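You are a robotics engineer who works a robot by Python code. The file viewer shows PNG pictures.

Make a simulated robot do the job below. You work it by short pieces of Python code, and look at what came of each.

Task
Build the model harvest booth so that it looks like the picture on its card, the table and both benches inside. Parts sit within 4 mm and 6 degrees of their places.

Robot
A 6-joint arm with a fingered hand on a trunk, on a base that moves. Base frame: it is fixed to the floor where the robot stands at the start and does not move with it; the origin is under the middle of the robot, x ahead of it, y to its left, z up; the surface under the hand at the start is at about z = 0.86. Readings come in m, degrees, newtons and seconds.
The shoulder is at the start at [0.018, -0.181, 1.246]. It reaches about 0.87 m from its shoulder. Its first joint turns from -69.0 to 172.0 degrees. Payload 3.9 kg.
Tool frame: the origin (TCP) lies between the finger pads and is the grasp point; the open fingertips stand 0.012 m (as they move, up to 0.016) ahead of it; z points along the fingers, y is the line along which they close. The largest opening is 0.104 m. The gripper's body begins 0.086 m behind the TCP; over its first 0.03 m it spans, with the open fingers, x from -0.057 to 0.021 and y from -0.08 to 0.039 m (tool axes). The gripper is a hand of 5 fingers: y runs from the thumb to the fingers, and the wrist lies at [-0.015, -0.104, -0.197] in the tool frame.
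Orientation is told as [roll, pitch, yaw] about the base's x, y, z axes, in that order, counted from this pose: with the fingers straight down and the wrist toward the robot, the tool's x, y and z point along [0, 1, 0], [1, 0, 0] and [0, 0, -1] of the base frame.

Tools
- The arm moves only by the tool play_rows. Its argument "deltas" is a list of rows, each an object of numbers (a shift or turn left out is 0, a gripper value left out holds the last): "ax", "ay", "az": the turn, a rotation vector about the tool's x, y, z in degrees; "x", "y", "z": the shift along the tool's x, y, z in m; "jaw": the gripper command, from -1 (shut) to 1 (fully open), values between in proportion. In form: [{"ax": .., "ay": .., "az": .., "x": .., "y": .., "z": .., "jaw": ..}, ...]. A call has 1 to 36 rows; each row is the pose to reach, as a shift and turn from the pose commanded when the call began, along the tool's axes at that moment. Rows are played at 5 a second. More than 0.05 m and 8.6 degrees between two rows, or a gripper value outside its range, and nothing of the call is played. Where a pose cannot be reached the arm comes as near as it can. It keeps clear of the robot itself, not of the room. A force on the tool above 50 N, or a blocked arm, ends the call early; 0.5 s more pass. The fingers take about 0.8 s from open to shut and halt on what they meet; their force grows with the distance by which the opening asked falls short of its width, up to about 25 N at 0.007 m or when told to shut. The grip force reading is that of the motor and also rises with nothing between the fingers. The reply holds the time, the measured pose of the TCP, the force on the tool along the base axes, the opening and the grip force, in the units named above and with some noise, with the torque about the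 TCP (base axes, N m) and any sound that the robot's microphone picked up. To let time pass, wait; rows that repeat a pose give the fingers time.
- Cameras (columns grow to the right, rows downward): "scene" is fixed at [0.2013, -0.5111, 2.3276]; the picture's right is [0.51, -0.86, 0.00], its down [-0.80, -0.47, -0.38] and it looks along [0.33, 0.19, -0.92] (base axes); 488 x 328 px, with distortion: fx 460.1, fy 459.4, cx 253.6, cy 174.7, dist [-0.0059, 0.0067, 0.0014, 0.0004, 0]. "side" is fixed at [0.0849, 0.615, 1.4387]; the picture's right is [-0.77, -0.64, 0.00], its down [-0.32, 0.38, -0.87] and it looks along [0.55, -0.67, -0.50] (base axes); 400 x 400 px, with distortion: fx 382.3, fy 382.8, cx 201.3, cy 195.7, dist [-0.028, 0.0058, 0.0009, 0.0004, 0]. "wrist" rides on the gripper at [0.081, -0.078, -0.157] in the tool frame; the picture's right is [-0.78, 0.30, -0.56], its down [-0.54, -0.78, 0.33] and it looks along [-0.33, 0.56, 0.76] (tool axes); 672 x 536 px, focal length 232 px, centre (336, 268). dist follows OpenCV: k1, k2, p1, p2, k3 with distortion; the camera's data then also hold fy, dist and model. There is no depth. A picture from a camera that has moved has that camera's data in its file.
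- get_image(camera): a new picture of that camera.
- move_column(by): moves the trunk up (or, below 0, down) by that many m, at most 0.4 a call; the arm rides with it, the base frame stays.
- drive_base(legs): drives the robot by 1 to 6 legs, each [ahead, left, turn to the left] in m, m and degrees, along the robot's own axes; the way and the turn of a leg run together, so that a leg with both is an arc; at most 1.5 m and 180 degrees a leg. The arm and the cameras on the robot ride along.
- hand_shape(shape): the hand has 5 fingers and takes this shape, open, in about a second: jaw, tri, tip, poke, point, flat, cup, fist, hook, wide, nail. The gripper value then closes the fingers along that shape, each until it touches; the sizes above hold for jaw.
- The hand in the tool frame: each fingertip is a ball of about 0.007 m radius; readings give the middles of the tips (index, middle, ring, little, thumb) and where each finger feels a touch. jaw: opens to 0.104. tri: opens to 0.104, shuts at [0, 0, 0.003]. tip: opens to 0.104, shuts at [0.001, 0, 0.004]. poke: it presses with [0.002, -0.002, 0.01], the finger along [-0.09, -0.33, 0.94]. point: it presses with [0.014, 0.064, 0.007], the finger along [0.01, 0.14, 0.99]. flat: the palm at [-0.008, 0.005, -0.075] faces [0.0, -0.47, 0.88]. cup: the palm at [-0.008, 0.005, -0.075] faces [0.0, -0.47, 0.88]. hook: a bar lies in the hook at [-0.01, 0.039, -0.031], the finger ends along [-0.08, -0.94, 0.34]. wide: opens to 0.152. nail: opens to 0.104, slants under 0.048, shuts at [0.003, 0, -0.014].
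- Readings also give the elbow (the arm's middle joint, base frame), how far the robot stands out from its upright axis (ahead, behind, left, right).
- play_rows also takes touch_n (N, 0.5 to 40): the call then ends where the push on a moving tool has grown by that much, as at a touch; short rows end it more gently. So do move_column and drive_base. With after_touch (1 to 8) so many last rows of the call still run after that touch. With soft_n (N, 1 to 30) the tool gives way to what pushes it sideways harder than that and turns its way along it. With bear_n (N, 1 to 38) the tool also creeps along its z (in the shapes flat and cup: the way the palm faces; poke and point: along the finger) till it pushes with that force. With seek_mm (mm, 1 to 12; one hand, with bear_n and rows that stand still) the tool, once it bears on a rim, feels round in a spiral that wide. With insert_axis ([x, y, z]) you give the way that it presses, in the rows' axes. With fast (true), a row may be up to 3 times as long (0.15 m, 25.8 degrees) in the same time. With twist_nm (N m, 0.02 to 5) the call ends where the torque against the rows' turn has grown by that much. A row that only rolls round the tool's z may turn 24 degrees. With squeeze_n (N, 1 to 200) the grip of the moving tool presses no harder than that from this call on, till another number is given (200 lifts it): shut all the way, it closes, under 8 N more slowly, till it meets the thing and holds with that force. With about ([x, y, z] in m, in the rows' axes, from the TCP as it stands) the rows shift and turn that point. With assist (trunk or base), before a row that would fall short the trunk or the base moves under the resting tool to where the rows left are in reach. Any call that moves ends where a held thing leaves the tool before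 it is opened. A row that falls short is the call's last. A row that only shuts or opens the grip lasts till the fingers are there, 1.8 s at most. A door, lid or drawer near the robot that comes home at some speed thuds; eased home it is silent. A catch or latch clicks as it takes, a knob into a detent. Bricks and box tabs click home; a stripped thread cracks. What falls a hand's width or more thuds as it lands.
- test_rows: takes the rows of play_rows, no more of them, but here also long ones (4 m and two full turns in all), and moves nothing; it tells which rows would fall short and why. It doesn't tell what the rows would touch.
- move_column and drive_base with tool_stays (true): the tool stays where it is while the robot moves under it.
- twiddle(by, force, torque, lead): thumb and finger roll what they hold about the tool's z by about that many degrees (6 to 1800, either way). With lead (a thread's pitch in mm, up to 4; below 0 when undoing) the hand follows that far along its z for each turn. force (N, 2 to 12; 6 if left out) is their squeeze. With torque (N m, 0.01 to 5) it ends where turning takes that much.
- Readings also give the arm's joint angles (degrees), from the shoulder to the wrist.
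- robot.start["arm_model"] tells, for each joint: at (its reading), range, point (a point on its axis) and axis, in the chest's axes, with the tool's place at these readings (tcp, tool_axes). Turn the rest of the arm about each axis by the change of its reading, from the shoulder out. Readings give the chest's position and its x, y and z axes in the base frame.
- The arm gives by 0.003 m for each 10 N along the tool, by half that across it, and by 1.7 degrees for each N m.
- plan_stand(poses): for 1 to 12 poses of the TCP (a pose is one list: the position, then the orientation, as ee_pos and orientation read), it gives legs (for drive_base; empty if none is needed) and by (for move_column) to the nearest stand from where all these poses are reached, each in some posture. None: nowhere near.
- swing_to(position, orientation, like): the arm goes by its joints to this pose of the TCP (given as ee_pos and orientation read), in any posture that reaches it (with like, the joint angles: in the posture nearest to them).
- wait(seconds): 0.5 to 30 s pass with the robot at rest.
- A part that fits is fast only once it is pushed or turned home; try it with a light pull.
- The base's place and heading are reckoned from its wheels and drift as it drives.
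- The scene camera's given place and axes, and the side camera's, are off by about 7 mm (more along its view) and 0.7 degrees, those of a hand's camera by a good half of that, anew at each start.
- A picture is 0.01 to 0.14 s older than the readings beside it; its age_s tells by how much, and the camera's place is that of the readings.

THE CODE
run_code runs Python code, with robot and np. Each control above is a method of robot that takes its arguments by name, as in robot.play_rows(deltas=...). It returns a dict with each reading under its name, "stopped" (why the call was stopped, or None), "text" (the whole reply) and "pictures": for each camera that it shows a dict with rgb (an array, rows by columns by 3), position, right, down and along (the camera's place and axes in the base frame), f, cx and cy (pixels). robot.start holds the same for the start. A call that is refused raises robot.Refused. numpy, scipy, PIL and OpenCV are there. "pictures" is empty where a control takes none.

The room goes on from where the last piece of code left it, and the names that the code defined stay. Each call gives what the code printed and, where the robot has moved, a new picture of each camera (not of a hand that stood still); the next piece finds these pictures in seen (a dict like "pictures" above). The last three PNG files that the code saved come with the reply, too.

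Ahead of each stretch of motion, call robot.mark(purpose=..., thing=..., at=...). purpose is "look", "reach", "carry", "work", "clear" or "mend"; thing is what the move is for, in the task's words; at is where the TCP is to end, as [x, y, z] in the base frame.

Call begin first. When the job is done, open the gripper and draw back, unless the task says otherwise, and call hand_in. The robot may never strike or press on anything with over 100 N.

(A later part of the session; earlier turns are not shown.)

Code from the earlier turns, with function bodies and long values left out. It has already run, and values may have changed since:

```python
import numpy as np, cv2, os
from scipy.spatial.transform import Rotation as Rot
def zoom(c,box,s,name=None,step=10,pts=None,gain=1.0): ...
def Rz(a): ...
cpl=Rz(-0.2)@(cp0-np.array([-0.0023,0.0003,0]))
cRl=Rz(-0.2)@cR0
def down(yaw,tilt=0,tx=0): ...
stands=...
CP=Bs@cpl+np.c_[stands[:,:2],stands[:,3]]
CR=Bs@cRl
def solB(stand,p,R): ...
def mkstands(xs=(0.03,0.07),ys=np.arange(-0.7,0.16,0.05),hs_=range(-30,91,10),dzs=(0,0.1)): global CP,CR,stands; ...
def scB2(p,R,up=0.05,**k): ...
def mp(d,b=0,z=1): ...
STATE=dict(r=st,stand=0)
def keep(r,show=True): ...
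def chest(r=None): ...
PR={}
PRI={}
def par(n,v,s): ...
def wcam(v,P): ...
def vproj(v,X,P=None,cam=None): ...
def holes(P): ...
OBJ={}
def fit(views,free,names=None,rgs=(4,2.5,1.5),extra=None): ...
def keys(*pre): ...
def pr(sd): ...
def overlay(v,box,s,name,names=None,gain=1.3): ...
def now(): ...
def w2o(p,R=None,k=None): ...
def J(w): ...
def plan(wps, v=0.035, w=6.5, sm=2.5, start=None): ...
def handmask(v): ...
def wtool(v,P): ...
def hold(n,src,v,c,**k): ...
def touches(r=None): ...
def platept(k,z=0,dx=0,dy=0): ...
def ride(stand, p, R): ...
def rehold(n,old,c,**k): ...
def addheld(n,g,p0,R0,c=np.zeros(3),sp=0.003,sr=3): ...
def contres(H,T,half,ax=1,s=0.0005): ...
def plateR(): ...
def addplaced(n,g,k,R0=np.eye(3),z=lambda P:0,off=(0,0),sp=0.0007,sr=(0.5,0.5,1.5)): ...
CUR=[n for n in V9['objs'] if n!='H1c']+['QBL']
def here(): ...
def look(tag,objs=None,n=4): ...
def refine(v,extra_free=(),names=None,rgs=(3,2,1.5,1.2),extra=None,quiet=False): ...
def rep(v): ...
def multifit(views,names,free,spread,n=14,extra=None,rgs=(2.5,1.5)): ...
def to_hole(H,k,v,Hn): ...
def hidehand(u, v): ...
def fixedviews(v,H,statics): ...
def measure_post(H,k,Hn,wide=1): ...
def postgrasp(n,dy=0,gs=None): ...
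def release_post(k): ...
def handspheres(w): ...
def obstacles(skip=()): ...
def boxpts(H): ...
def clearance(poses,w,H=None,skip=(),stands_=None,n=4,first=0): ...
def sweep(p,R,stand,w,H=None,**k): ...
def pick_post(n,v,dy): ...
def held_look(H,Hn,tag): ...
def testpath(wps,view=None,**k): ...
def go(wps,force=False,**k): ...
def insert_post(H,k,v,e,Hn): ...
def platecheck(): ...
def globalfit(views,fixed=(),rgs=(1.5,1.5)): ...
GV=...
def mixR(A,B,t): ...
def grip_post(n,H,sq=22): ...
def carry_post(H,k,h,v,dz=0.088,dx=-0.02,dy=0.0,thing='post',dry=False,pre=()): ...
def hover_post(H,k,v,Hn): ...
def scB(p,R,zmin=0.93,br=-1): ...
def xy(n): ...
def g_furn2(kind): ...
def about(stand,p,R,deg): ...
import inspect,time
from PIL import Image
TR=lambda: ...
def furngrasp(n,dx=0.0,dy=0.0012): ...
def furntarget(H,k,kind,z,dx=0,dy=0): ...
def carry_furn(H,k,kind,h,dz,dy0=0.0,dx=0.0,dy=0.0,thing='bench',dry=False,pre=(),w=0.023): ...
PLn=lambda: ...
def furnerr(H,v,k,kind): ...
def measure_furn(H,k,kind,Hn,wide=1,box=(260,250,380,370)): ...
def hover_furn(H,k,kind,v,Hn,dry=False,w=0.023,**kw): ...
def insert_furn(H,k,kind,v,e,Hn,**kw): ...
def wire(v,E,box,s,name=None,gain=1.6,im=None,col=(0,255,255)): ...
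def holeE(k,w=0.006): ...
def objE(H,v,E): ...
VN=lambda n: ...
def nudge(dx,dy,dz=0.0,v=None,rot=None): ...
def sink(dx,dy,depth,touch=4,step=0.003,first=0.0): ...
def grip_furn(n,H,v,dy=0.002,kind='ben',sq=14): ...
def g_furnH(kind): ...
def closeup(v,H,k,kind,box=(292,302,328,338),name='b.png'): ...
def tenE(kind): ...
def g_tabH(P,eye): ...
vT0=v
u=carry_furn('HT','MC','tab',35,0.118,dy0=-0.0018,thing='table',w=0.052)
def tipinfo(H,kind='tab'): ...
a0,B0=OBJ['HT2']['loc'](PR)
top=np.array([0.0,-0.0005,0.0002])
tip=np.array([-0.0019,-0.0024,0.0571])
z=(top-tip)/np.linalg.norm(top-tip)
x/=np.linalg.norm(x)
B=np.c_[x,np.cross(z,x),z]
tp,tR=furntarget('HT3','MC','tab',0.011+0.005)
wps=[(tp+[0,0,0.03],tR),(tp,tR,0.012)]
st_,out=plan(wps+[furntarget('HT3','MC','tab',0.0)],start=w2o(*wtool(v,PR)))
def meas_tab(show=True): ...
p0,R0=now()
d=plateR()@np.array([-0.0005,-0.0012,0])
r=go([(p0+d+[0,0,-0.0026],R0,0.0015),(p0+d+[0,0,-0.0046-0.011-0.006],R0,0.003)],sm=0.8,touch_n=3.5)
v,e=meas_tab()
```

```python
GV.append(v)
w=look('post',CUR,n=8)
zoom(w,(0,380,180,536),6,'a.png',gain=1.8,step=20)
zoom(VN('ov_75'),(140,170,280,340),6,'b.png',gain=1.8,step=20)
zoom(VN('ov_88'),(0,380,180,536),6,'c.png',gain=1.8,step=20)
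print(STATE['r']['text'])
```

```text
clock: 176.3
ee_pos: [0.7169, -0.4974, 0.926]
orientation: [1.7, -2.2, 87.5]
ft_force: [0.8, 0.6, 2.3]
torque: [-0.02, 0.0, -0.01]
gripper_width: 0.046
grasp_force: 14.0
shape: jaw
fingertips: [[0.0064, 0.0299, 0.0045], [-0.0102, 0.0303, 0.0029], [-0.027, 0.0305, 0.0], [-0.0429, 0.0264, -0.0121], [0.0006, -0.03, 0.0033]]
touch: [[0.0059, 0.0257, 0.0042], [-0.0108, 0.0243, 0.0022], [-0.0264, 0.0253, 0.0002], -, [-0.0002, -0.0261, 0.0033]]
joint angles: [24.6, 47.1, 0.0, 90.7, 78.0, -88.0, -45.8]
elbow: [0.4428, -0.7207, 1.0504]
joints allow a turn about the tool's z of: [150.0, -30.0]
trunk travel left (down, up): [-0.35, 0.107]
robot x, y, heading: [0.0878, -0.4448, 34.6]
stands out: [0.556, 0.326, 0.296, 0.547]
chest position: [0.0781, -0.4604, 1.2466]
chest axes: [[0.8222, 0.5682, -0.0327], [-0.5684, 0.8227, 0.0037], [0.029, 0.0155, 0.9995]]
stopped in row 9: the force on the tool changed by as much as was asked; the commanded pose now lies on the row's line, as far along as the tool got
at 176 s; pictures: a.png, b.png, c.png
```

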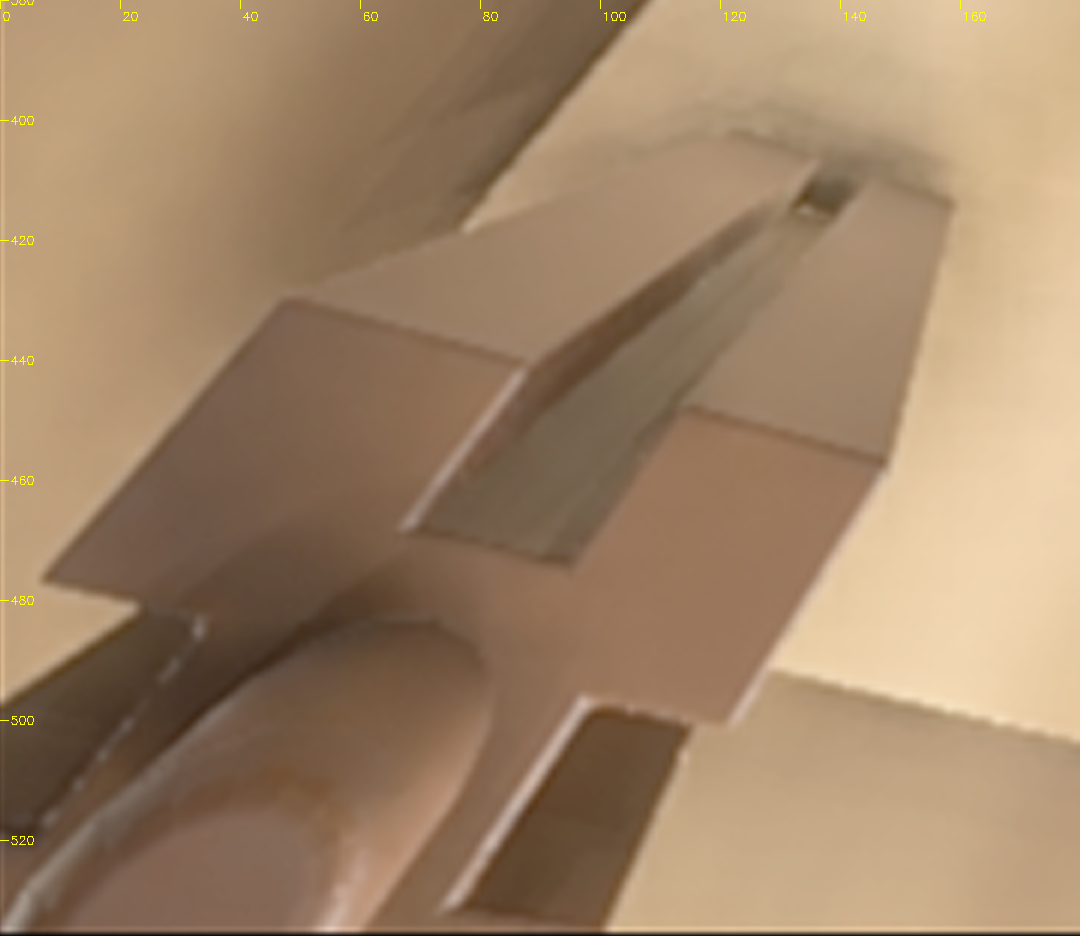

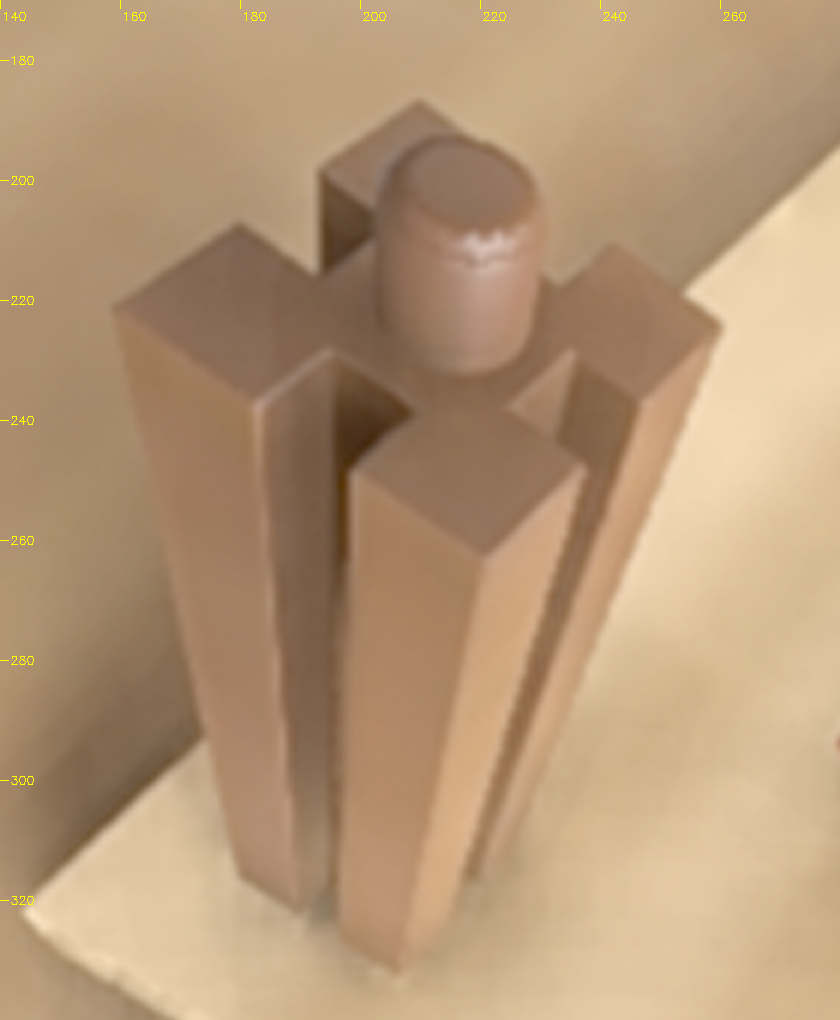

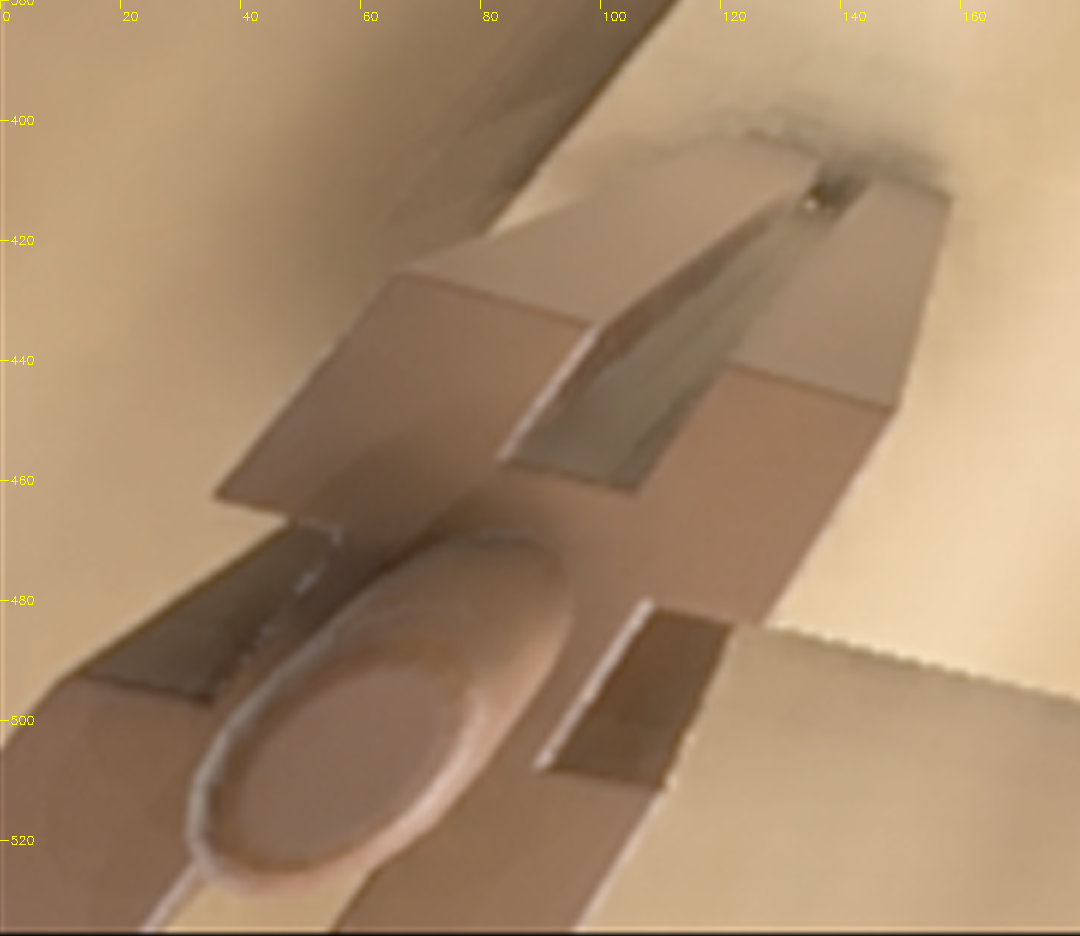

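```python
def toplate(X): 
    q,Q=OBJ['plate']['pose'](PR); return (np.array(X)-q)@Q
def bp(v,uv,z):
    o,R,fs=wcam(v,PR); out=[]
    for a,b in np.array(uv,float).reshape(-1,2):
        d=R.T@np.array([(a-v['cx'])/(v['f']*fs),(b-v['cy'])/(v['f']*fs),1]); out.append(o+d*(z-o[2])/d[2])
    return np.array(out)
w8=VN('ov_88'); zt=PR['z.plate']+PR['post.L']
print(vproj(w8,bp(w8,[(100,400)],zt)))
P_=toplate(bp(w8,[(65.5,425.5),(99,434),(121.5,441),(149.5,448),(83.5,456.5),(106.5,462),(36,462.5),(57,468),(36,497),(13,492.5),(108,480.5),(90,508),(111,511.5),(122,483.5)],zt))*1e3; print((P_[:,:2]-[-80,-115]).round(2))
w7=VN('ov_75')
P_=toplate(bp(w7,[(158.5,221),(183,237.5),(198.5,248),(220.5,263),(237.5,247.5),(246,238),(260.5,224),(242,210.5),(195.5,227.5),(209,238.5),(235.5,228),(225,238),(180,207)],zt))*1e3; print((P_[:,:2]-[-80,-115]).round(2))
print({k:round(PR[k]*1e3,2) for k in PR if k[:4] in('post','wall','yel.','blu.') or k.endswith('.L')})
for n in ('QFL','QFR','QBL','QBR'): print(n,[round(PR[n+'.'+a]*(1e3 if len(a)==1 else 1),2) for a in('x','y','z','rx','ry','rz')])
```

```text
[[ 99.5 399.5]]
[[-11.    11.02]
 [ -2.87  11.32]
 [  3.17  11.28]
 [ 10.89  11.58]
 [ -2.53   6.22]
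 [  3.13   6.36]
 [-10.63   3.01]
 [ -5.96   2.97]
 [ -5.58  -2.58]
 [-10.22  -2.64]
 [  6.23   3.02]
 [  6.35  -2.5 ]
 [ 11.3   -2.33]
 [  9.77   3.11]]
[[-10.85  -9.81]
 [ -2.59  -9.7 ]
 [  2.83  -9.65]
 [ 10.77  -9.6 ]
 [ 11.02  -1.59]
 [ 10.73   3.39]
 [ 10.75  11.99]
 [  2.66  11.89]
 [ -2.68  -4.5 ]
 [  2.68  -4.94]
 [  5.78   4.18]
 [  5.94  -1.41]
 [-10.77  -1.73]]
{'post.w': np.float64(21.75), 'post.g': np.float64(4.81), 'post.L': np.float64(119.8), 'post.tw': np.float64(11.68), 'post.tl': np.float64(11.12), 'post.pw': np.float64(7.68), 'post.pl': np.float64(11.35), 'yel.L': np.float64(145.03), 'blue.L': np.float64(216.84), 'wall.H': np.float64(119.64), 'wall.T': np.float64(3.87), 'tab.L': np.float64(89.82), 'ben.L': np.float64(88.92), 'pole.L': np.float64(220.57)}
QFL [np.float64(-0.58), np.float64(-1.82), np.float64(1.13), np.float64(0.18), np.float64(0.2), np.float64(-0.82)]
QFR [np.float64(-0.11), np.float64(0.72), np.float64(0.09), np.float64(-0.22), np.float64(0.25), np.float64(0.13)]
QBL [np.float64(-0.3), np.float64(0.48), np.float64(-0.29), np.float64(-0.89), np.float64(0.59), np.float64(-0.47)]
QBR [np.float64(0.79), np.float64(1.38), np.float64(-0.23), np.float64(-0.01), np.float64(0.3), np.float64(-0.55)]
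at 176 s; pictures: none, as the robot has not moved
```

```python
YS=np.arange(-0.7,0.21,0.05); HS=list(range(-40,91,10)); shp=mkstands(xs=(0.03,0.08),ys=YS,hs_=HS,dzs=(0,0.1))
def W(p,R): return w2o(np.array(p,float),R)
def sc(p,yaw,tilt=0,up=0.05,tx=0):
    q,Q=W(p,down(yaw,tilt,tx)); return scB2(q,Q,up=up)
pl=lambda x,y,z: platept('MC',z,x,y)
for z in (0,1):
    print('trunk',z*0.1, 'headings',HS)
    mp({'YNpick':sc([0.7745,-0.0576,0.978],13.8),'YFpick':sc([0.8326,-0.0433,0.978],13.8),'YL87':sc(pl(0,.115,.109),87.5,up=0.14),'YR87':sc(pl(0,-.115,.109),87.5,up=0.14),'BWpick':sc([0.770,0.2147,0.978],13.8),'BWplace':sc(pl(.08,0,.109),-2.5,up=0.14),'YL-92':sc(pl(0,.115,.109),-92.5,up=0.14),'YR-92':sc(pl(0,-.115,.109),-92.5,up=0.14)},0,z)
```

```text
trunk 0.0 headings [-40, -30, -20, -10, 0, 10, 20, 30, 40, 50, 60, 70, 80, 90]
      YNpick         | YFpick         | YL87           | YR87           | BWpick         | BWplace        | YL-92          | YR-92         
-0.70 .............. | .............. | .......65335.. | .........2.... | .............. | .......562.... | .............. | ..............
-0.65 .............. | .............. | .......5214... | ........5..... | .............. | .......74..... | .............. | ..............
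-0.60 ............15 | .............. | ......52.15... | ........4..... | .............. | .......62..... | .............. | ..............
-0.55 ...........366 | .............3 | ......2..21... | .......1...... | .............. | ......751..... | .............. | ..............
-0.50 ..........4785 | ............45 | .....4...6.... | .......3...... | .............. | ......73.1.... | .............. | ..............
-0.45 .........5897. | ...........563 | .....1..13.... | ...1...5...... | .............. | .....7730..... | .............. | ..............
-0.40 ........58994. | ..........576. | ....4...3..... | .......4...... | .............. | ....49633..... | .............. | ..............
-0.35 .......48997.. | .........5873. | ....3...5..... | .......3...... | .............. | ....89641..... | .............. | ..............
-0.30 .......69994.. | ........4896.. | ....3...3..... | .............. | .............4 | ...48976...... | .............. | ....1.........
-0.25 .......9997... | .......17983.. | ....1......... | .............. | ...........365 | ...17985...... | .............. | ....4.........
-0.20 ......59994... | .......5897... | .............. | .............. | ..........3773 | ....5774...... | .............. | ....32........
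-0.15 ......8997.... | .......7984... | .....0........ | .............. | .........3786. | ....1664...... | .............. | .....42.......
-0.10 .....59995.... | ......4897.... | .............. | .............. | ........27983. | .....253...... | .....1........ | ......43......
-0.05 .....8998..... | ......5896.... | .............. | .............. | ........7996.. | ......12...... | .....4........ | .......2......
 0.00 ....48996..... | ......5884.... | .............. | .............. | .......59983.. | .............. | ......2....... | ..............
 0.05 ....48995..... | ......577..... | .............. | .............. | ......38996... | .............. | ......42...... | ..............
 0.10 ....37982..... | ......366..... | .............. | .............. | ......69994... | .............. | .......31..... | ..............
 0.15 .....687...... | .......55..... | .............. | .............. | ......7997.... | .............. | .............. | ..............
 0.20 .....476...... | .......33..... | .............. | .............. | .....38995.... | .............. | .............. | ..............
trunk 0.1 headings [-40, -30, -20, -10, 0, 10, 20, 30, 40, 50, 60, 70, 80, 90]
      YNpick         | YFpick         | YL87           | YR87           | BWpick         | BWplace        | YL-92          | YR-92         
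-0.70 .............. | .............. | .......48895.. | .......17..... | .............. | ........9733.. | .............. | ..............
-0.65 .............. | .............. | .......7777... | .......26..... | .............. | .......7953... | .............. | ..............
-0.60 .............3 | .............. | ......57575... | ....1..53..... | .............. | .......9842... | .............. | ..............
-0.55 ............56 | .............. | ......7457.... | .......7...... | .............. | ......7975.... | .............. | ..............
-0.50 ...........686 | ............04 | .....44356.... | ......16...... | .............. | ......9963.... | .............. | ..............
-0.45 ..........6983 | ...........265 | .....53383.... | ......25...... | .............. | .....7997..... | .............. | ..............
-0.40 .........6996. | ..........267. | .....3236..... | ......24...... | .............. | ....49994..... | .............. | ....1.........
-0.35 ........69982. | ..........685. | .....2145..... | ......23...... | .............. | ....7998...... | .............. | ....3.........
-0.30 .......59996.. | .........687.. | .....2163..... | ......03...... | .............2 | ....7997...... | .............. | ....4.........
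-0.25 .......89991.. | ........4895.. | .....216...... | .......1...... | ............46 | ....5995...... | .............. | ....22........
-0.20 ......69996... | ........798... | .....116...... | .............. | ...........575 | ....2784...... | .....1........ | .....51.......
-0.15 ......89992... | .......4896... | ......14...... | .............. | ..........587. | .....473...... | .....2........ | ......51......
-0.10 .....59997.... | .......6984... | .......2...... | .............. | .........5895. | ......43...... | .....3........ | ......13......
-0.05 .....69994.... | .......687.... | .............. | .............. | ........4898.. | .......2...... | ......2....... | ..............
 0.00 .....7998..... | .......686.... | .............. | .............. | ........7995.. | .............. | ......400..... | ..............
 0.05 .....6997..... | .......674.... | .............. | .............. | .......5998... | .............. | .......4...... | ..............
 0.10 .....5895..... | .......562.... | .............. | .............. | ......17996... | .............. | ........1..... | ..............
 0.15 .....3773..... | .......25..... | .............. | .............. | ......48992... | .............. | .............. | ..............
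 0.20 ......562..... | ........3..... | .............. | .............. | ......6997.... | .............. | .............. | ..............
at 176 s; pictures: none, as the robot has not moved
```

```python
def setstands(L):
    global stands,CP,CR
    stands=np.array(L,float); Bs=Rot.from_euler('z',stands[:,2:3],degrees=True).as_matrix(); CP=Bs@cpl+np.c_[stands[:,:2],stands[:,3]]; CR=Bs@cRl
def line(s): return ''.join(('.' if x<0.1 else str(min(9,int(x*7)))) for x in s)
HH=np.arange(10,95,2.5); x0,y0=here(); setstands([(x0,y0,h,0.1) for h in HH])
print(' '*12+''.join(('%-4d'%h) for h in HH[::4]))
for tilt in (-20,-10,0,10,20,30):
    print('tilt',tilt)
    for nm,s in (('YN',sc([0.7745,-0.0576,0.974],13.8,tilt,up=0.08)),('YF',sc([0.8326,-0.0433,0.974],13.8,tilt,up=0.08)),('L',sc(pl(0,.115,.105),87.5,tilt,up=0.145)),('R',sc(pl(0,-.115,.105),87.5,tilt,up=0.145))):
        print('  %-10s'%nm+line(s))
```

```text
            10  20  30  40  50  60  70  80  90  
tilt -20
  YN        ........................3456667665
  YF        ................................23
  L         ..87777788887641..................
  R         67887652..........................
tilt -10
  YN        ....................13456777877642
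  YF        ............................234444
  L         7665555556787653..................
  R         234577653.........................
tilt 0
  YN        ..................34567888987754..
  YF        .........................234555542
  L         45543333344677653.................
  R         ...02356541.......................
tilt 10
  YN        ................356788999998753...
  YF        .......................2455666542.
  L         ...232211223567653................
  R         .......13543......................
tilt 20
  YN        ..............2467899999998763....
  YF        .....................24566676642..
  L         .......100012356553...............
  R         ..........1332....................
tilt 30
  YN        .............3567899999999864.....
  YF        ....................24566666653...
  L         ..............1244442.............
  R         ..............22..................
at 176 s; pictures: none, as the robot has not moved
```

```python
def wallgrasp(n,tilt,dy=0.0,depth=0.016,dx=0.002):
    p,R=OBJ[n]['pose'](PR); g=p+R@[dx,dy,PR['wall.H']-depth]
    return w2o(g,down(PR[n+'.h'],tilt))
g,gR=wallgrasp('YN',-10,dy=0.008); print(g,gR.round(2))
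h=75; s=(*here(),h,0.1); print(solB(s,g,gR),solB(s,g+[-0.06,-0.03,0.11],gR))
cp_,cR_=ride(s,g+[-0.06,-0.03,0.11],gR); print(cp_)
p0,R0=now()
# joint path with raised trunk
s0=(*here(),STATE['r']['robot x, y, heading'][2],0.1)
st_,out=plan([(cp_,cR_)],start=(p0+[0,0,0.13],R0),w=8)
for p,R,_ in out[::2]:
    q=solB(s0,p,R); print(p.round(3),None if q is None else (q[0].round(0),round(q[1],3),round(q[2])))
# visibility of the held wall's lower corners in the hand camera
hm=handmask(v)
for tilt in (-10,0,5):
    gw,Rw=wallgrasp('YN',tilt,dy=0.008); a,B=w2o(*OBJ['YN']['pose'](PR)); p,R=wtool(v,PR)
    for e_ in (1,-1):
        loc=Rw.T@(a+B@[0,e_*0.0735,0]-gw); U=vproj(v,(p+R@loc)[None])[0]; print(tilt,e_,loc.round(3),U.round(0),hm[int(U[1]),int(U[0])])
```

```text
[ 0.782  -0.0649  0.9721] [[-0.22  0.97  0.04]
 [ 0.96  0.22 -0.17]
 [-0.17  0.   -0.98]]
(array([ 44.3097,  25.3111,   0.    ,  47.7606, -14.7579, -73.4198,  45.8915]), np.float64(0.06166183065142339), np.float64(41.58023186957708)) (array([  37.3255,   27.8627,    0.    ,   81.7927,  -10.7887, -100.9071,   41.5039]), np.float64(0.08519423456801975), np.float64(14.092913894445672))
[ 0.7976 -0.5894  1.0821]
[ 0.718 -0.498  1.057] (array([ 27.,  49.,   0.,  92.,  79., -89., -43.]), np.float64(0.063), 26)
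[ 0.727 -0.508  1.059] (array([ 22.,  51.,   0.,  97.,  74., -83., -30.]), np.float64(0.06), 32)
[ 0.738 -0.521  1.063] (array([ 18.,  53.,   0., 101.,  64., -78., -13.]), np.float64(0.056), 37)
[ 0.749 -0.533  1.067] (array([ 17.,  51.,   0., 104.,  51., -79.,   3.]), np.float64(0.055), 36)
[ 0.76  -0.546  1.07 ] (array([ 19.,  46.,   0., 104.,  36., -84.,  15.]), np.float64(0.058), 31)
[ 0.771 -0.559  1.074] (array([ 24.,  40.,   0., 101.,  21., -91.,  24.]), np.float64(0.065), 24)
[ 0.782 -0.572  1.077] (array([ 29.,  34.,   0.,  95.,   7., -97.,  31.]), np.float64(0.074), 18)
[ 0.793 -0.584  1.081] (array([  35.,   29.,    0.,   86.,   -6., -100.,   38.]), np.float64(0.083), 15)
[ 0.798 -0.589  1.082] (array([  37.,   28.,    0.,   82.,  -11., -101.,   42.]), np.float64(0.085), 14)
-10 1 [ 0.083 -0.002  0.091] [221. 290.] 0
-10 -1 [-0.062 -0.002  0.116] [321. 350.] 1
0 1 [ 0.065 -0.002  0.104] [233. 301.] 0
0 -1 [-0.081 -0.002  0.104] [338. 356.] 1
5 1 [ 0.056 -0.002  0.109] [240. 306.] 0
5 -1 [-0.09  -0.002  0.096] [347. 359.] 1
at 176 s; pictures: none, as the robot has not moved
```

```python
g,gR=wallgrasp('YN',-10,dy=-0.006); cp_,cR_=ride(s,g+[-0.06,-0.03,0.11],gR)
robot.mark(purpose='clear',thing='table',at=(p0+[0,0,0.13]).tolist())
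keep(robot.play_rows(deltas=[dict(jaw=J(0.068))]),False); STATE['pred']=None; print(touches(),STATE['r']['gripper_width'])
r=go([(p0+[0,0,0.035],R0,0.02)],sm=1.5)
r=keep(robot.move_column(by=0.1)); print(r['text'])
addplaced('QTB',OBJ['TB']['g'],'MC',z=lambda P:P['tab.H']); CUR.append('QTB')
v=look('up'); STATE['pred']=None; refine(v,names=['plate','QFL','QFR','QBL','QBR','QB1','QB2'],quiet=True,rgs=(6,4,2.5,1.5))
multifit([v],['QTB'],keys('QTB'),dict(x=.0005,y=.0005,z=.0003,rx=.5,ry=.5,rz=1),n=4); rep(v); GV.append(v)
overlay(v,(90,200,420,530),3.3,'a.png')
```

```text
[None, None, None, None, None] 0.0682
rows 3 err 0.0001 sv 0.063 margin 25 maxdq 2 elbowz 1.053 W1z 1.156 qend [ 27.  49.  92.  80. -90. -43.]
  t 178.7 stop:  F [-0.5, 0.2, 0.0] w 0.0687 gf 0.0 miss [ 0.3 -0.8  0.7] [ 0.05 -0.03 -0.03] []
stopped: None | clock=180.4 ee_pos=[0.7165, -0.4981, 1.0589] orient=[1.7, -2.2, 87.4] ft_for=[1.0, 0.3, 0.3] torque=[0.0, 0.01, 0.01] grippe=0.0687 grasp_=0.0 joint=[27.0, 47.3, 0.0, 91.0, 78.2, -91.7, -43.3] robot=[0.0878, -0.4448, 34.6]
clock: 180.4
ee_pos: [0.7165, -0.4981, 1.0589]
orientation: [1.7, -2.2, 87.4]
ft_force: [1.0, 0.3, 0.3]
torque: [0.0, 0.01, 0.01]
gripper_width: 0.0687
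grasp_force: 0.0
shape: jaw
fingertips: [[0.0057, 0.041, 0.0042], [-0.011, 0.0405, 0.0045], [-0.0283, 0.0423, 0.0011], [-0.0432, 0.0422, -0.0124], [0.0004, -0.042, 0.0033]]
joint angles: [27.0, 47.3, 0.0, 91.0, 78.2, -91.7, -43.3]
elbow: [0.4427, -0.7158, 1.1641]
trunk travel left (down, up): [-0.45, 0.007]
robot x, y, heading: [0.0878, -0.4448, 34.6]
stands out: [0.554, 0.326, 0.296, 0.548]
chest position: [0.0688, -0.4653, 1.3473]
chest axes: [[0.8227, 0.5684, -0.0012], [-0.5684, 0.8227, 0.0038], [0.0031, -0.0024, 1.0]]
up_95 dp [ 1.   1.1 -0.2] dr [-0.39  0.04 -0.01]
   score 4.95 QTB.x 0.22±0.23; QTB.y 0.59±0.19; QTB.z 0.13±0.37; QTB.rx 0.15±0.48; QTB.ry -0.02±0.45; QTB.rz -1.01±0.30
   res plate:193/0.17 QFL:114/0.49 QFR:96/0.40 QBL:85/0.22 QBR:234/0.47 QB1:98/0.28 QB2:136/0.36 QTB:137/0.22
at 180 s; pictures: scene, wrist, side, a.png
```

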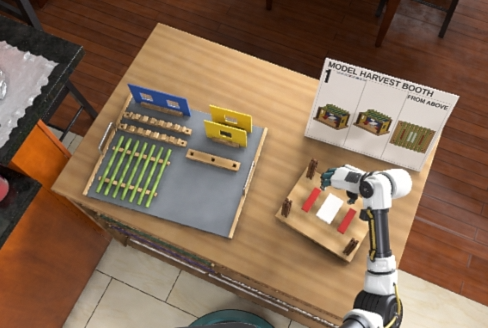

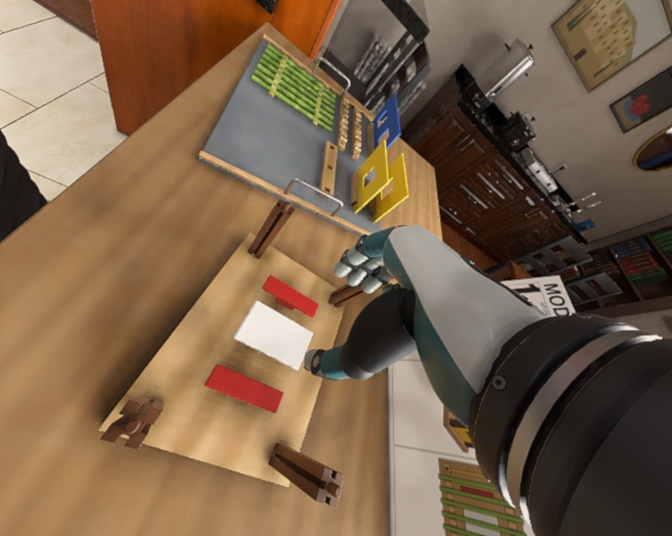

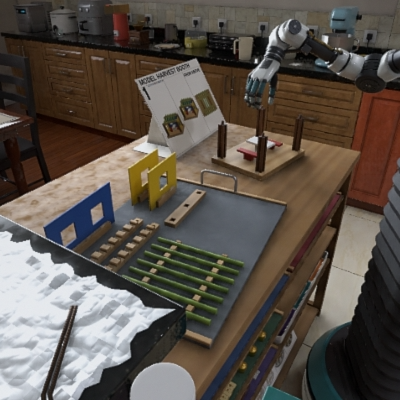

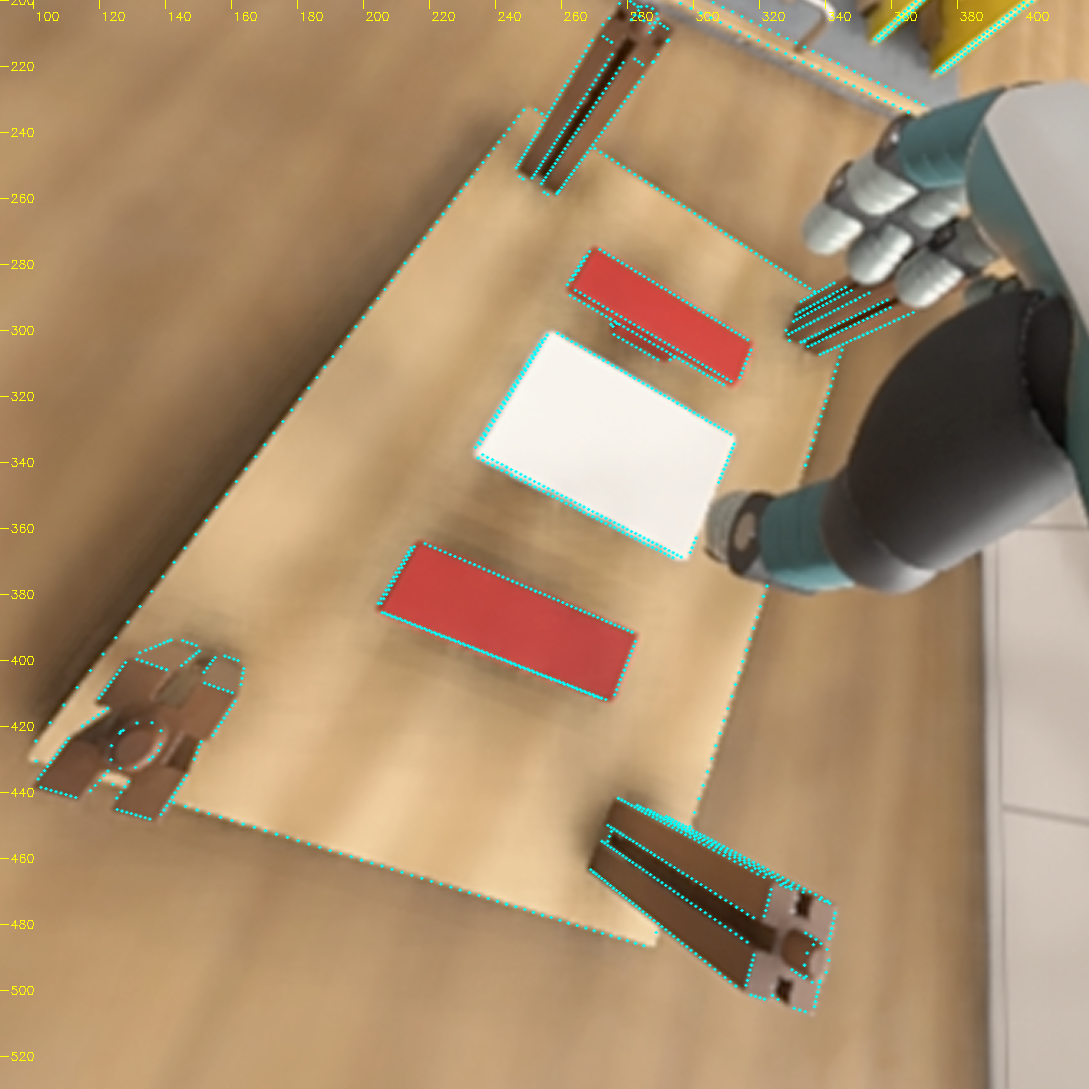

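```python
cp,cR=chest(); x0,y0,h0=STATE['r']['robot x, y, heading']; cpl_old,cRl_old=cpl,cRl
cpl=Rz(-h0)@(cp-[x0,y0,0]); cRl=Rz(-h0)@cR; print(cpl_old,cpl)
par('post.gt',0.0056,0.0004); par('post.c',0.012,0.0005); par('post.ph',0.0115,0.001); par('post.pt',0.006,0.001)
def g_post2(P,eye):
    w=P['post.w']/2;g=P['post.gt']/2;c=P['post.c']/2;L=P['post.L'];t=P['post.tw']/2;tl=P['post.tl'];r=P['post.pw']/2;pl=P['post.pl'];E=[];B=[]
    for sx in(-1,1):
        for sy in(-1,1):
            x0,x1=sorted((sx*g,sx*w));y0,y1=sorted((sy*g,sy*w)); B.append((x0,x1,y0,y1,0,L))
            q=[(sx*g,sy*c),(sx*g,sy*w),(sx*w,sy*w),(sx*w,sy*g),(sx*c,sy*g)]
            E+=[[(*q[2],0),(*q[2],L)]]+[[(*q[i],L),(*q[i+1],L)] for i in range(4)]+[[(*q[i],0),(*q[i+1],0)] for i in (1,2)]
    E+=[[(s*c,-g,L),(s*c,g,L)] for s in(-1,1)]+[[(-g,s*c,L),(g,s*c,L)] for s in(-1,1)]
    B+=[(-c,c,-c,c,-tl,L),(-r*.8,r*.8,-r*.8,r*.8,L,L+pl)]
    n=np.array([-eye[1],eye[0]]);n=n/np.linalg.norm(n)*r
    E+=[[(*(s*n),L+0.001),(*(s*n),L+pl-0.003)] for s in(-1,1)]
    return E,B
POSTS=['QFL','QFR','QBL','QBR']
for n in POSTS: OBJ[n]['g']=g_post2
PV=[VN(n) for n in ('pl_56','ov_59','up_66','pl_72','ov_73','ov_75','up_76','pl_85','ov_88','ov_91','up_95')]
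free=sum([keys(x['nz']) for x in PV],[])+sum([keys(n) for n in POSTS],[])+['post.w','post.gt','post.c','post.L','post.pw']+keys('wrist')+['plate.hx','plate.hy','plate.Lx','plate.Ly','plate.m']
for n in POSTS:
    for a in 'xy': PRI[n+'.'+a]=(0,0.0004); PRI[n+'.r'+a]=(0,0.6)
    PRI[n+'.z']=(0,0.0003)
t0=time.time(); sd=fit(PV,free,names=POSTS+['plate','QB1','QB2','QTB'],rgs=(2,1.5)); print(time.time()-t0)
pr({k:s_ for k,s_ in sd.items() if k[:2]!='v_'})
for x in PV: rep(x)
def posttop(n): p,R=OBJ[n]['pose'](PR); return toplate(p+R@[0,0,PR['post.L']])
for n in POSTS: print(n,((posttop(n)-[*holes(PR)[n[1:]],0])*1e3).round(2))
overlay(VN('ov_75'),(140,170,280,340),6,'b.png',gain=1.8); overlay(VN('pl_72'),(290,370,390,435),10,'a.png',gain=1.8)
```

```text
[-0.0186 -0.0042  1.2482] [-0.0273 -0.0061  1.3473]
4.376894235610962
QFL.x -0.49±0.12; QFL.y 0.61±0.28; QFL.z -0.23±0.15; QFL.rx 0.08±0.15; QFL.ry 0.05±0.05; QFL.rz -0.14±0.23; QFR.x -0.37±0.11; QFR.y 0.51±0.10; QFR.z 1.09±0.13; QFR.rx -0.21±0.04; QFR.ry 0.08±0.04; QFR.rz 0.38±0.06; QBL.x -0.16±0.21; QBL.y -0.11±0.23; QBL.z 0.10±0.18; QBL.rx -0.00±0.22; QBL.ry -0.35±0.15; QBL.rz -0.29±0.29; QBR.x -1.19±0.13; QBR.y 0.53±0.10; QBR.z 1.89±0.15; QBR.rx -0.26±0.04; QBR.ry -0.18±0.08; QBR.rz -0.91±0.09; post.w 21.30±0.02; post.gt 5.35±0.03; post.c 11.89±0.04; post.L 120.34±0.13; post.pw 7.89±0.06; wrist.x 1.45±0.37; wrist.rx 0.10±0.04; wrist.y -2.97±0.27; wrist.ry 0.13±0.04; wrist.z -4.44±0.36; wrist.rz 0.03±0.03; wrist.f -2.99±0.68; plate.hx 159.94±0.18; plate.hy 230.07±0.17; plate.Lx 210.96±0.14; plate.Ly 280.39±0.19; plate.m 66.17±0.05
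   res TB:90/0.25 B2:79/0.58 tray:274/0.20 HB2:84/0.46 QFL:69/0.06 QFR:65/0.11 QBR:13/0.37 plate:164/0.08
   res HB3:79/0.42 QFL:200/0.19 QFR:9/0.07 plate:162/0.11
   res QFL:67/0.10 QBL:9/0.32 plate:161/0.07 QB1:134/0.26
   res TB:73/0.34 tray:273/0.44 HC2:62/0.41 QFL:75/0.13 QFR:74/0.13 QBR:116/0.33 plate:177/0.08 QB1:70/0.40
   res HC3:61/0.39 QFL:174/0.22 QFR:226/0.18 QBL:92/0.09 QBR:146/0.11 plate:155/0.18 QB1:76/0.35
   res QFL:189/0.27 QFR:266/0.21 QBL:121/0.09 QBR:126/0.17 plate:148/0.22 QB1:84/0.29
   res QFL:73/0.12 QFR:89/0.20 QBL:35/0.18 QBR:145/0.21 plate:205/0.08 QB1:123/0.24 QB2:152/0.47
   res tray:281/0.47 HT2:59/0.45 QFL:72/0.09 QFR:96/0.32 QBR:139/0.38 plate:179/0.10 QB1:23/0.32 QB2:137/0.49
   res QFL:125/0.15 QFR:227/0.44 QBL:24/0.17 QBR:146/0.19 plate:154/0.14 QB1:50/0.35 QB2:197/0.93
   res QFL:141/0.10 QFR:252/0.39 QBL:42/0.11 QBR:127/0.13 plate:140/0.11 QB1:70/0.41 QB2:211/0.82
   res QFL:68/0.11 QFR:98/0.29 QBL:37/0.17 QBR:131/0.16 plate:194/0.09 QB1:92/0.23 QB2:136/0.38 QTB:142/0.33
QFL [ -0.39   0.44 120.11]
QFR [ -0.2    0.94 121.43]
QBL [ -0.88  -0.1  120.44]
QBR [ -1.56   1.09 122.22]
at 180 s; pictures: b.png, a.png
```

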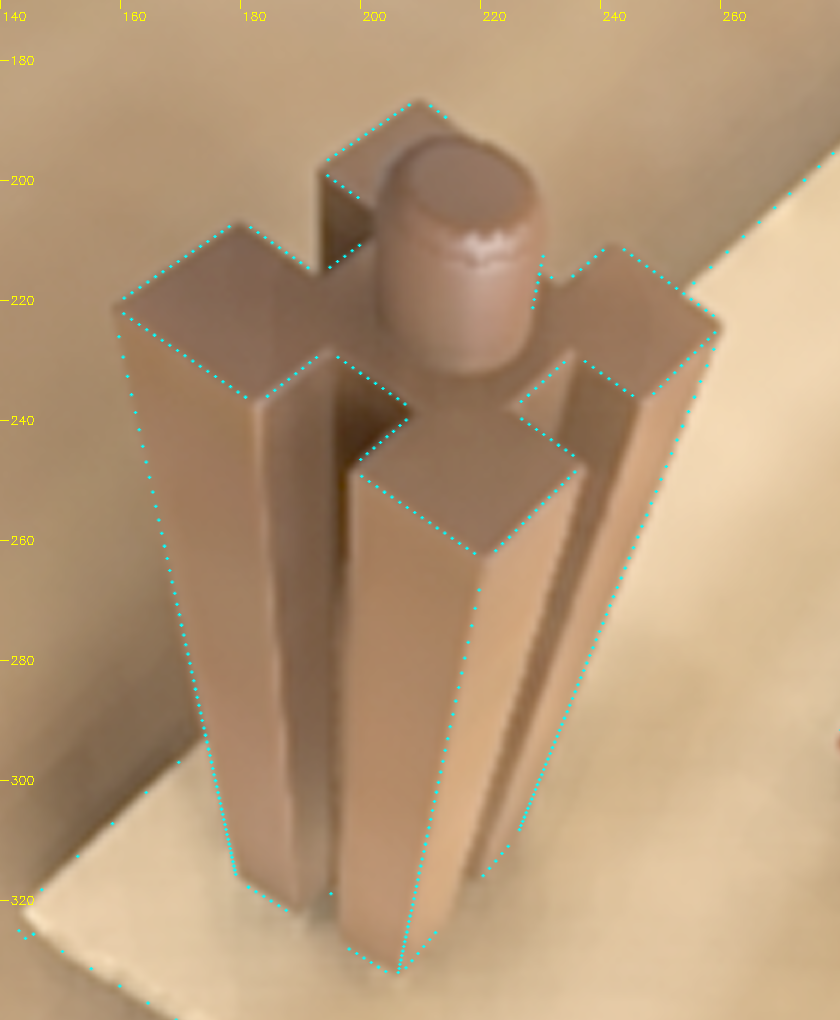

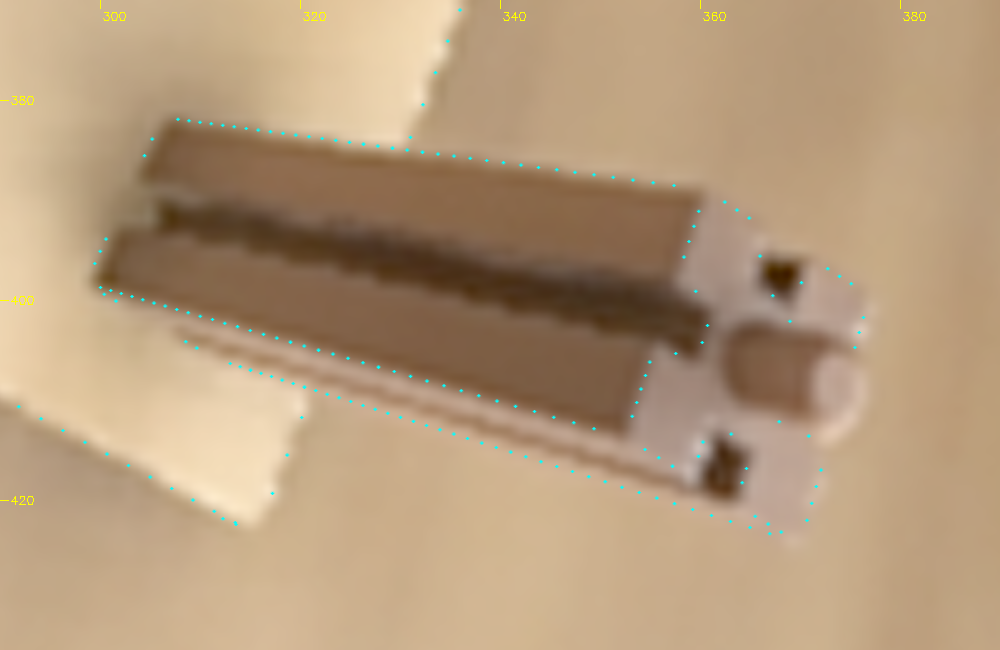

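```python
for x in PV:
    for a in 'xyz': PRI[x['nz']+'.r'+a]=(0,0.35); PRI[x['nz']+'.'+a]=(0,0.002)
for n in POSTS: PR[n+'.z']=0; PRI[n+'.z']=(0,0.0003); PR[n+'.x']=PR[n+'.y']=0
PR['post.w']=0.022; PRI['post.w']=(0.022,0.0003)
fr=free+keys('QB1')+keys('QB2')+keys('QTB')
sd=fit(PV,fr,names=POSTS+['plate','QB1','QB2','QTB'],rgs=(3,2,1.5,1.2))
pr({k:s_ for k,s_ in sd.items() if k[:2]!='v_'})
for x in PV: print(x['name'],[round(PR[x['nz']+'.r'+a],2) for a in 'xyz'],end=''); rep(x)
for n in POSTS: print(n,((posttop(n)-[*holes(PR)[n[1:]],0])*1e3).round(2))
overlay(VN('ov_73'),(130,150,520,480),3,'b.png',gain=1.5); overlay(VN('ov_88'),(0,330,420,536),3,'a.png',gain=1.5)
```

```text
QFL.x -0.34±0.13; QFL.y 0.43±0.28; QFL.z -0.38±0.15; QFL.rx 0.15±0.15; QFL.ry 0.04±0.06; QFL.rz -0.07±0.23; QFR.x -0.20±0.12; QFR.y 0.73±0.11; QFR.z 1.05±0.14; QFR.rx -0.17±0.05; QFR.ry 0.05±0.05; QFR.rz 0.34±0.06; QBL.x -0.26±0.21; QBL.y -0.19±0.23; QBL.z 0.07±0.19; QBL.rx 0.22±0.22; QBL.ry -0.49±0.15; QBL.rz -0.31±0.29; QBR.x -1.32±0.14; QBR.y 0.73±0.11; QBR.z 1.95±0.15; QBR.rx -0.27±0.05; QBR.ry -0.32±0.08; QBR.rz -0.90±0.09; post.w 21.22±0.03; post.gt 5.36±0.03; post.c 12.12±0.04; post.L 120.23±0.14; post.pw 8.11±0.04; wrist.x 1.48±0.72; wrist.rx 0.04±0.09; wrist.y -3.38±0.35; wrist.ry 0.09±0.11; wrist.z -3.58±0.67; wrist.rz 0.01±0.10; wrist.f -3.10±0.72; plate.hx 159.87±0.18; plate.hy 229.89±0.17; plate.Lx 210.43±0.19; plate.Ly 279.66±0.24; plate.m 65.95±0.08; QB1.x -0.55±0.13; QB1.y 0.25±0.12; QB1.z -0.17±0.15; QB1.rx 0.75±0.31; QB1.ry 0.21±0.27; QB1.rz 0.02±0.18; QB2.x -1.35±0.11; QB2.y 0.28±0.09; QB2.z 1.57±0.23; QB2.rx -0.29±0.43; QB2.ry -0.10±0.23; QB2.rz 0.56±0.07; QTB.x -0.04±0.24; QTB.y 0.15±0.20; QTB.z 0.01±0.37; QTB.rx 0.12±0.47; QTB.ry 0.04±0.45; QTB.rz -1.08±0.30
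pl_56 [np.float64(0.14), np.float64(0.0), np.float64(0.0)]   res TB:90/0.22 B2:79/0.47 tray:274/0.27 HB2:84/1.06 QFL:68/0.08 QFR:65/0.10 QBR:10/0.25 plate:165/0.09
ov_59 [np.float64(0.0), np.float64(0.07), np.float64(-0.02)]   res HB3:79/1.00 QFL:198/0.18 QFR:7/0.05 plate:164/0.11
up_66 [np.float64(0.08), np.float64(-0.08), np.float64(0.01)]   res QFL:67/0.08 QBL:8/0.33 plate:160/0.07 QB1:134/0.25
pl_72 [np.float64(-0.21), np.float64(-0.0), np.float64(-0.01)]   res TB:73/0.55 tray:273/0.67 HC2:62/0.88 QFL:76/0.12 QFR:71/0.14 QBR:116/0.31 plate:177/0.08 QB1:60/0.31
ov_73 [np.float64(-0.11), np.float64(0.02), np.float64(-0.02)]   res HC3:61/0.97 QFL:172/0.23 QFR:221/0.18 QBL:91/0.10 QBR:144/0.12 plate:152/0.17 QB1:68/0.17
ov_75 [np.float64(-0.06), np.float64(-0.03), np.float64(-0.03)]   res QFL:180/0.23 QFR:265/0.21 QBL:120/0.10 QBR:126/0.17 plate:146/0.21 QB1:73/0.21
up_76 [np.float64(0.06), np.float64(0.03), np.float64(0.03)]   res QFL:73/0.10 QFR:89/0.18 QBL:35/0.19 QBR:143/0.17 plate:204/0.07 QB1:95/0.19 QB2:152/0.28
pl_85 [np.float64(-0.08), np.float64(0.0), np.float64(-0.06)]   res tray:281/0.65 HT2:59/0.88 QFL:71/0.09 QFR:95/0.32 QBR:138/0.37 plate:179/0.09 QB1:24/0.34 QB2:138/0.34
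ov_88 [np.float64(-0.13), np.float64(0.1), np.float64(-0.06)]   res QFL:126/0.07 QFR:232/0.31 QBL:23/0.24 QBR:145/0.14 plate:154/0.12 QB1:50/0.22 QB2:191/0.43
ov_91 [np.float64(-0.15), np.float64(0.07), np.float64(-0.05)]   res QFL:139/0.11 QFR:246/0.25 QBL:41/0.15 QBR:126/0.13 plate:141/0.10 QB1:68/0.26 QB2:175/0.35
up_95 [np.float64(-0.11), np.float64(-0.09), np.float64(-0.04)]   res QFL:68/0.09 QFR:97/0.30 QBL:36/0.15 QBR:125/0.15 plate:194/0.09 QB1:78/0.22 QB2:138/0.29 QTB:138/0.21
QFL [ -0.26   0.11 119.85]
QFR [ -0.09   1.09 121.28]
QBL [ -1.29  -0.66 120.29]
QBR [ -1.99   1.29 122.17]
at 180 s; pictures: b.png, a.png
```

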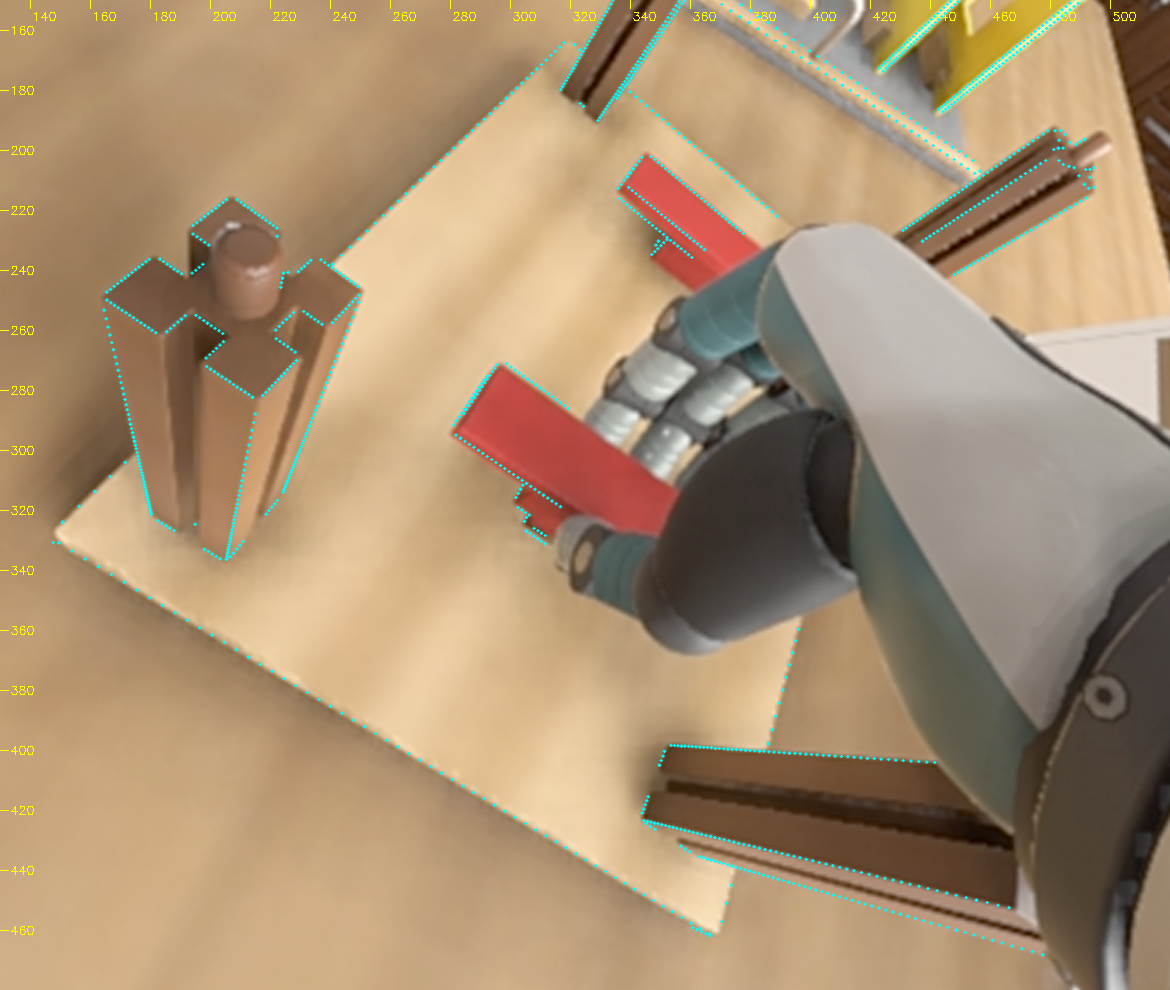

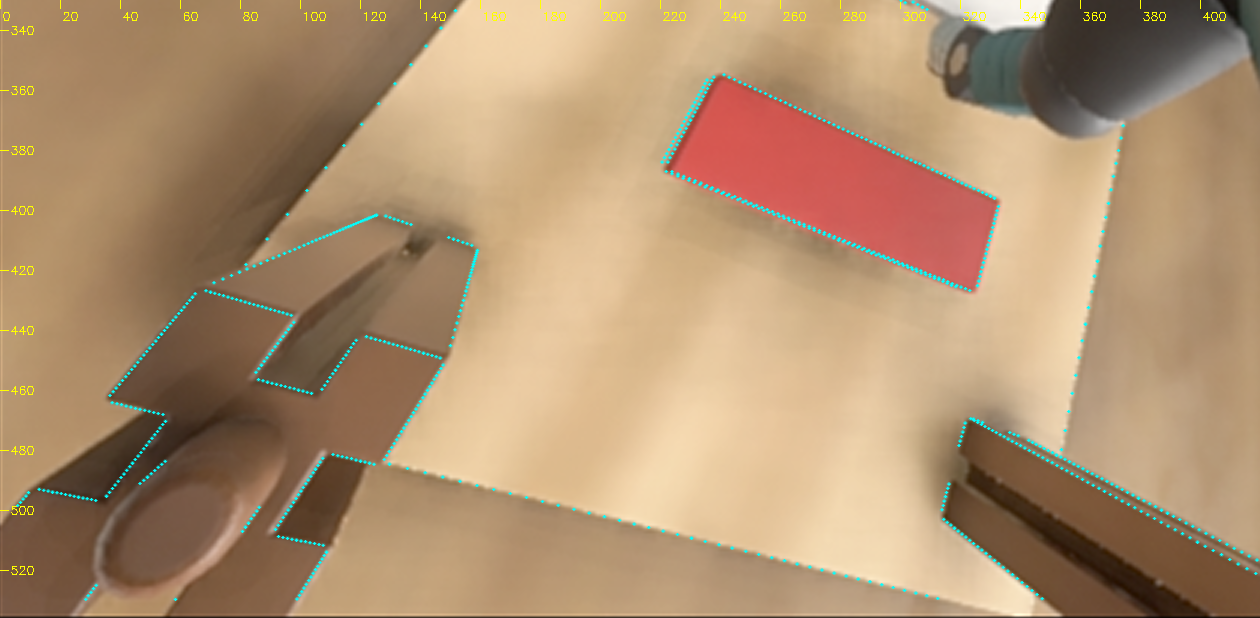

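```python
# look at an edge profile: dark post against the bright plate
x=VN('ov_73'); im=x['f32']
print(im[388:404,380].round(0)); print(im[416:434,370].round(0))
```

```text
[[216. 174. 120.]
 [215. 174. 120.]
 [215. 174. 120.]
 [213. 172. 119.]
 [212. 171. 119.]
 [210. 170. 119.]
 [210. 170. 119.]
 [209. 169. 118.]
 [210. 169. 119.]
 [209. 170. 119.]
 [214. 176. 128.]
 [208. 172. 129.]
 [130.  96.  62.]
 [ 78.  44.  18.]
 [ 84.  49.  26.]
 [ 85.  50.  27.]]
[[ 34.  17.   5.]
 [ 47.  26.  11.]
 [ 67.  42.  24.]
 [ 71.  44.  25.]
 [ 71.  43.  24.]
 [ 72.  44.  23.]
 [ 72.  42.  23.]
 [ 73.  44.  24.]
 [ 74.  44.  24.]
 [ 73.  44.  24.]
 [ 73.  44.  24.]
 [ 72.  43.  23.]
 [ 70.  39.  18.]
 [ 96.  61.  37.]
 [146. 106.  78.]
 [160. 118.  88.]
 [155. 114.  86.]
 [105.  68.  44.]]
at 180 s; pictures: none, as the robot has not moved
```

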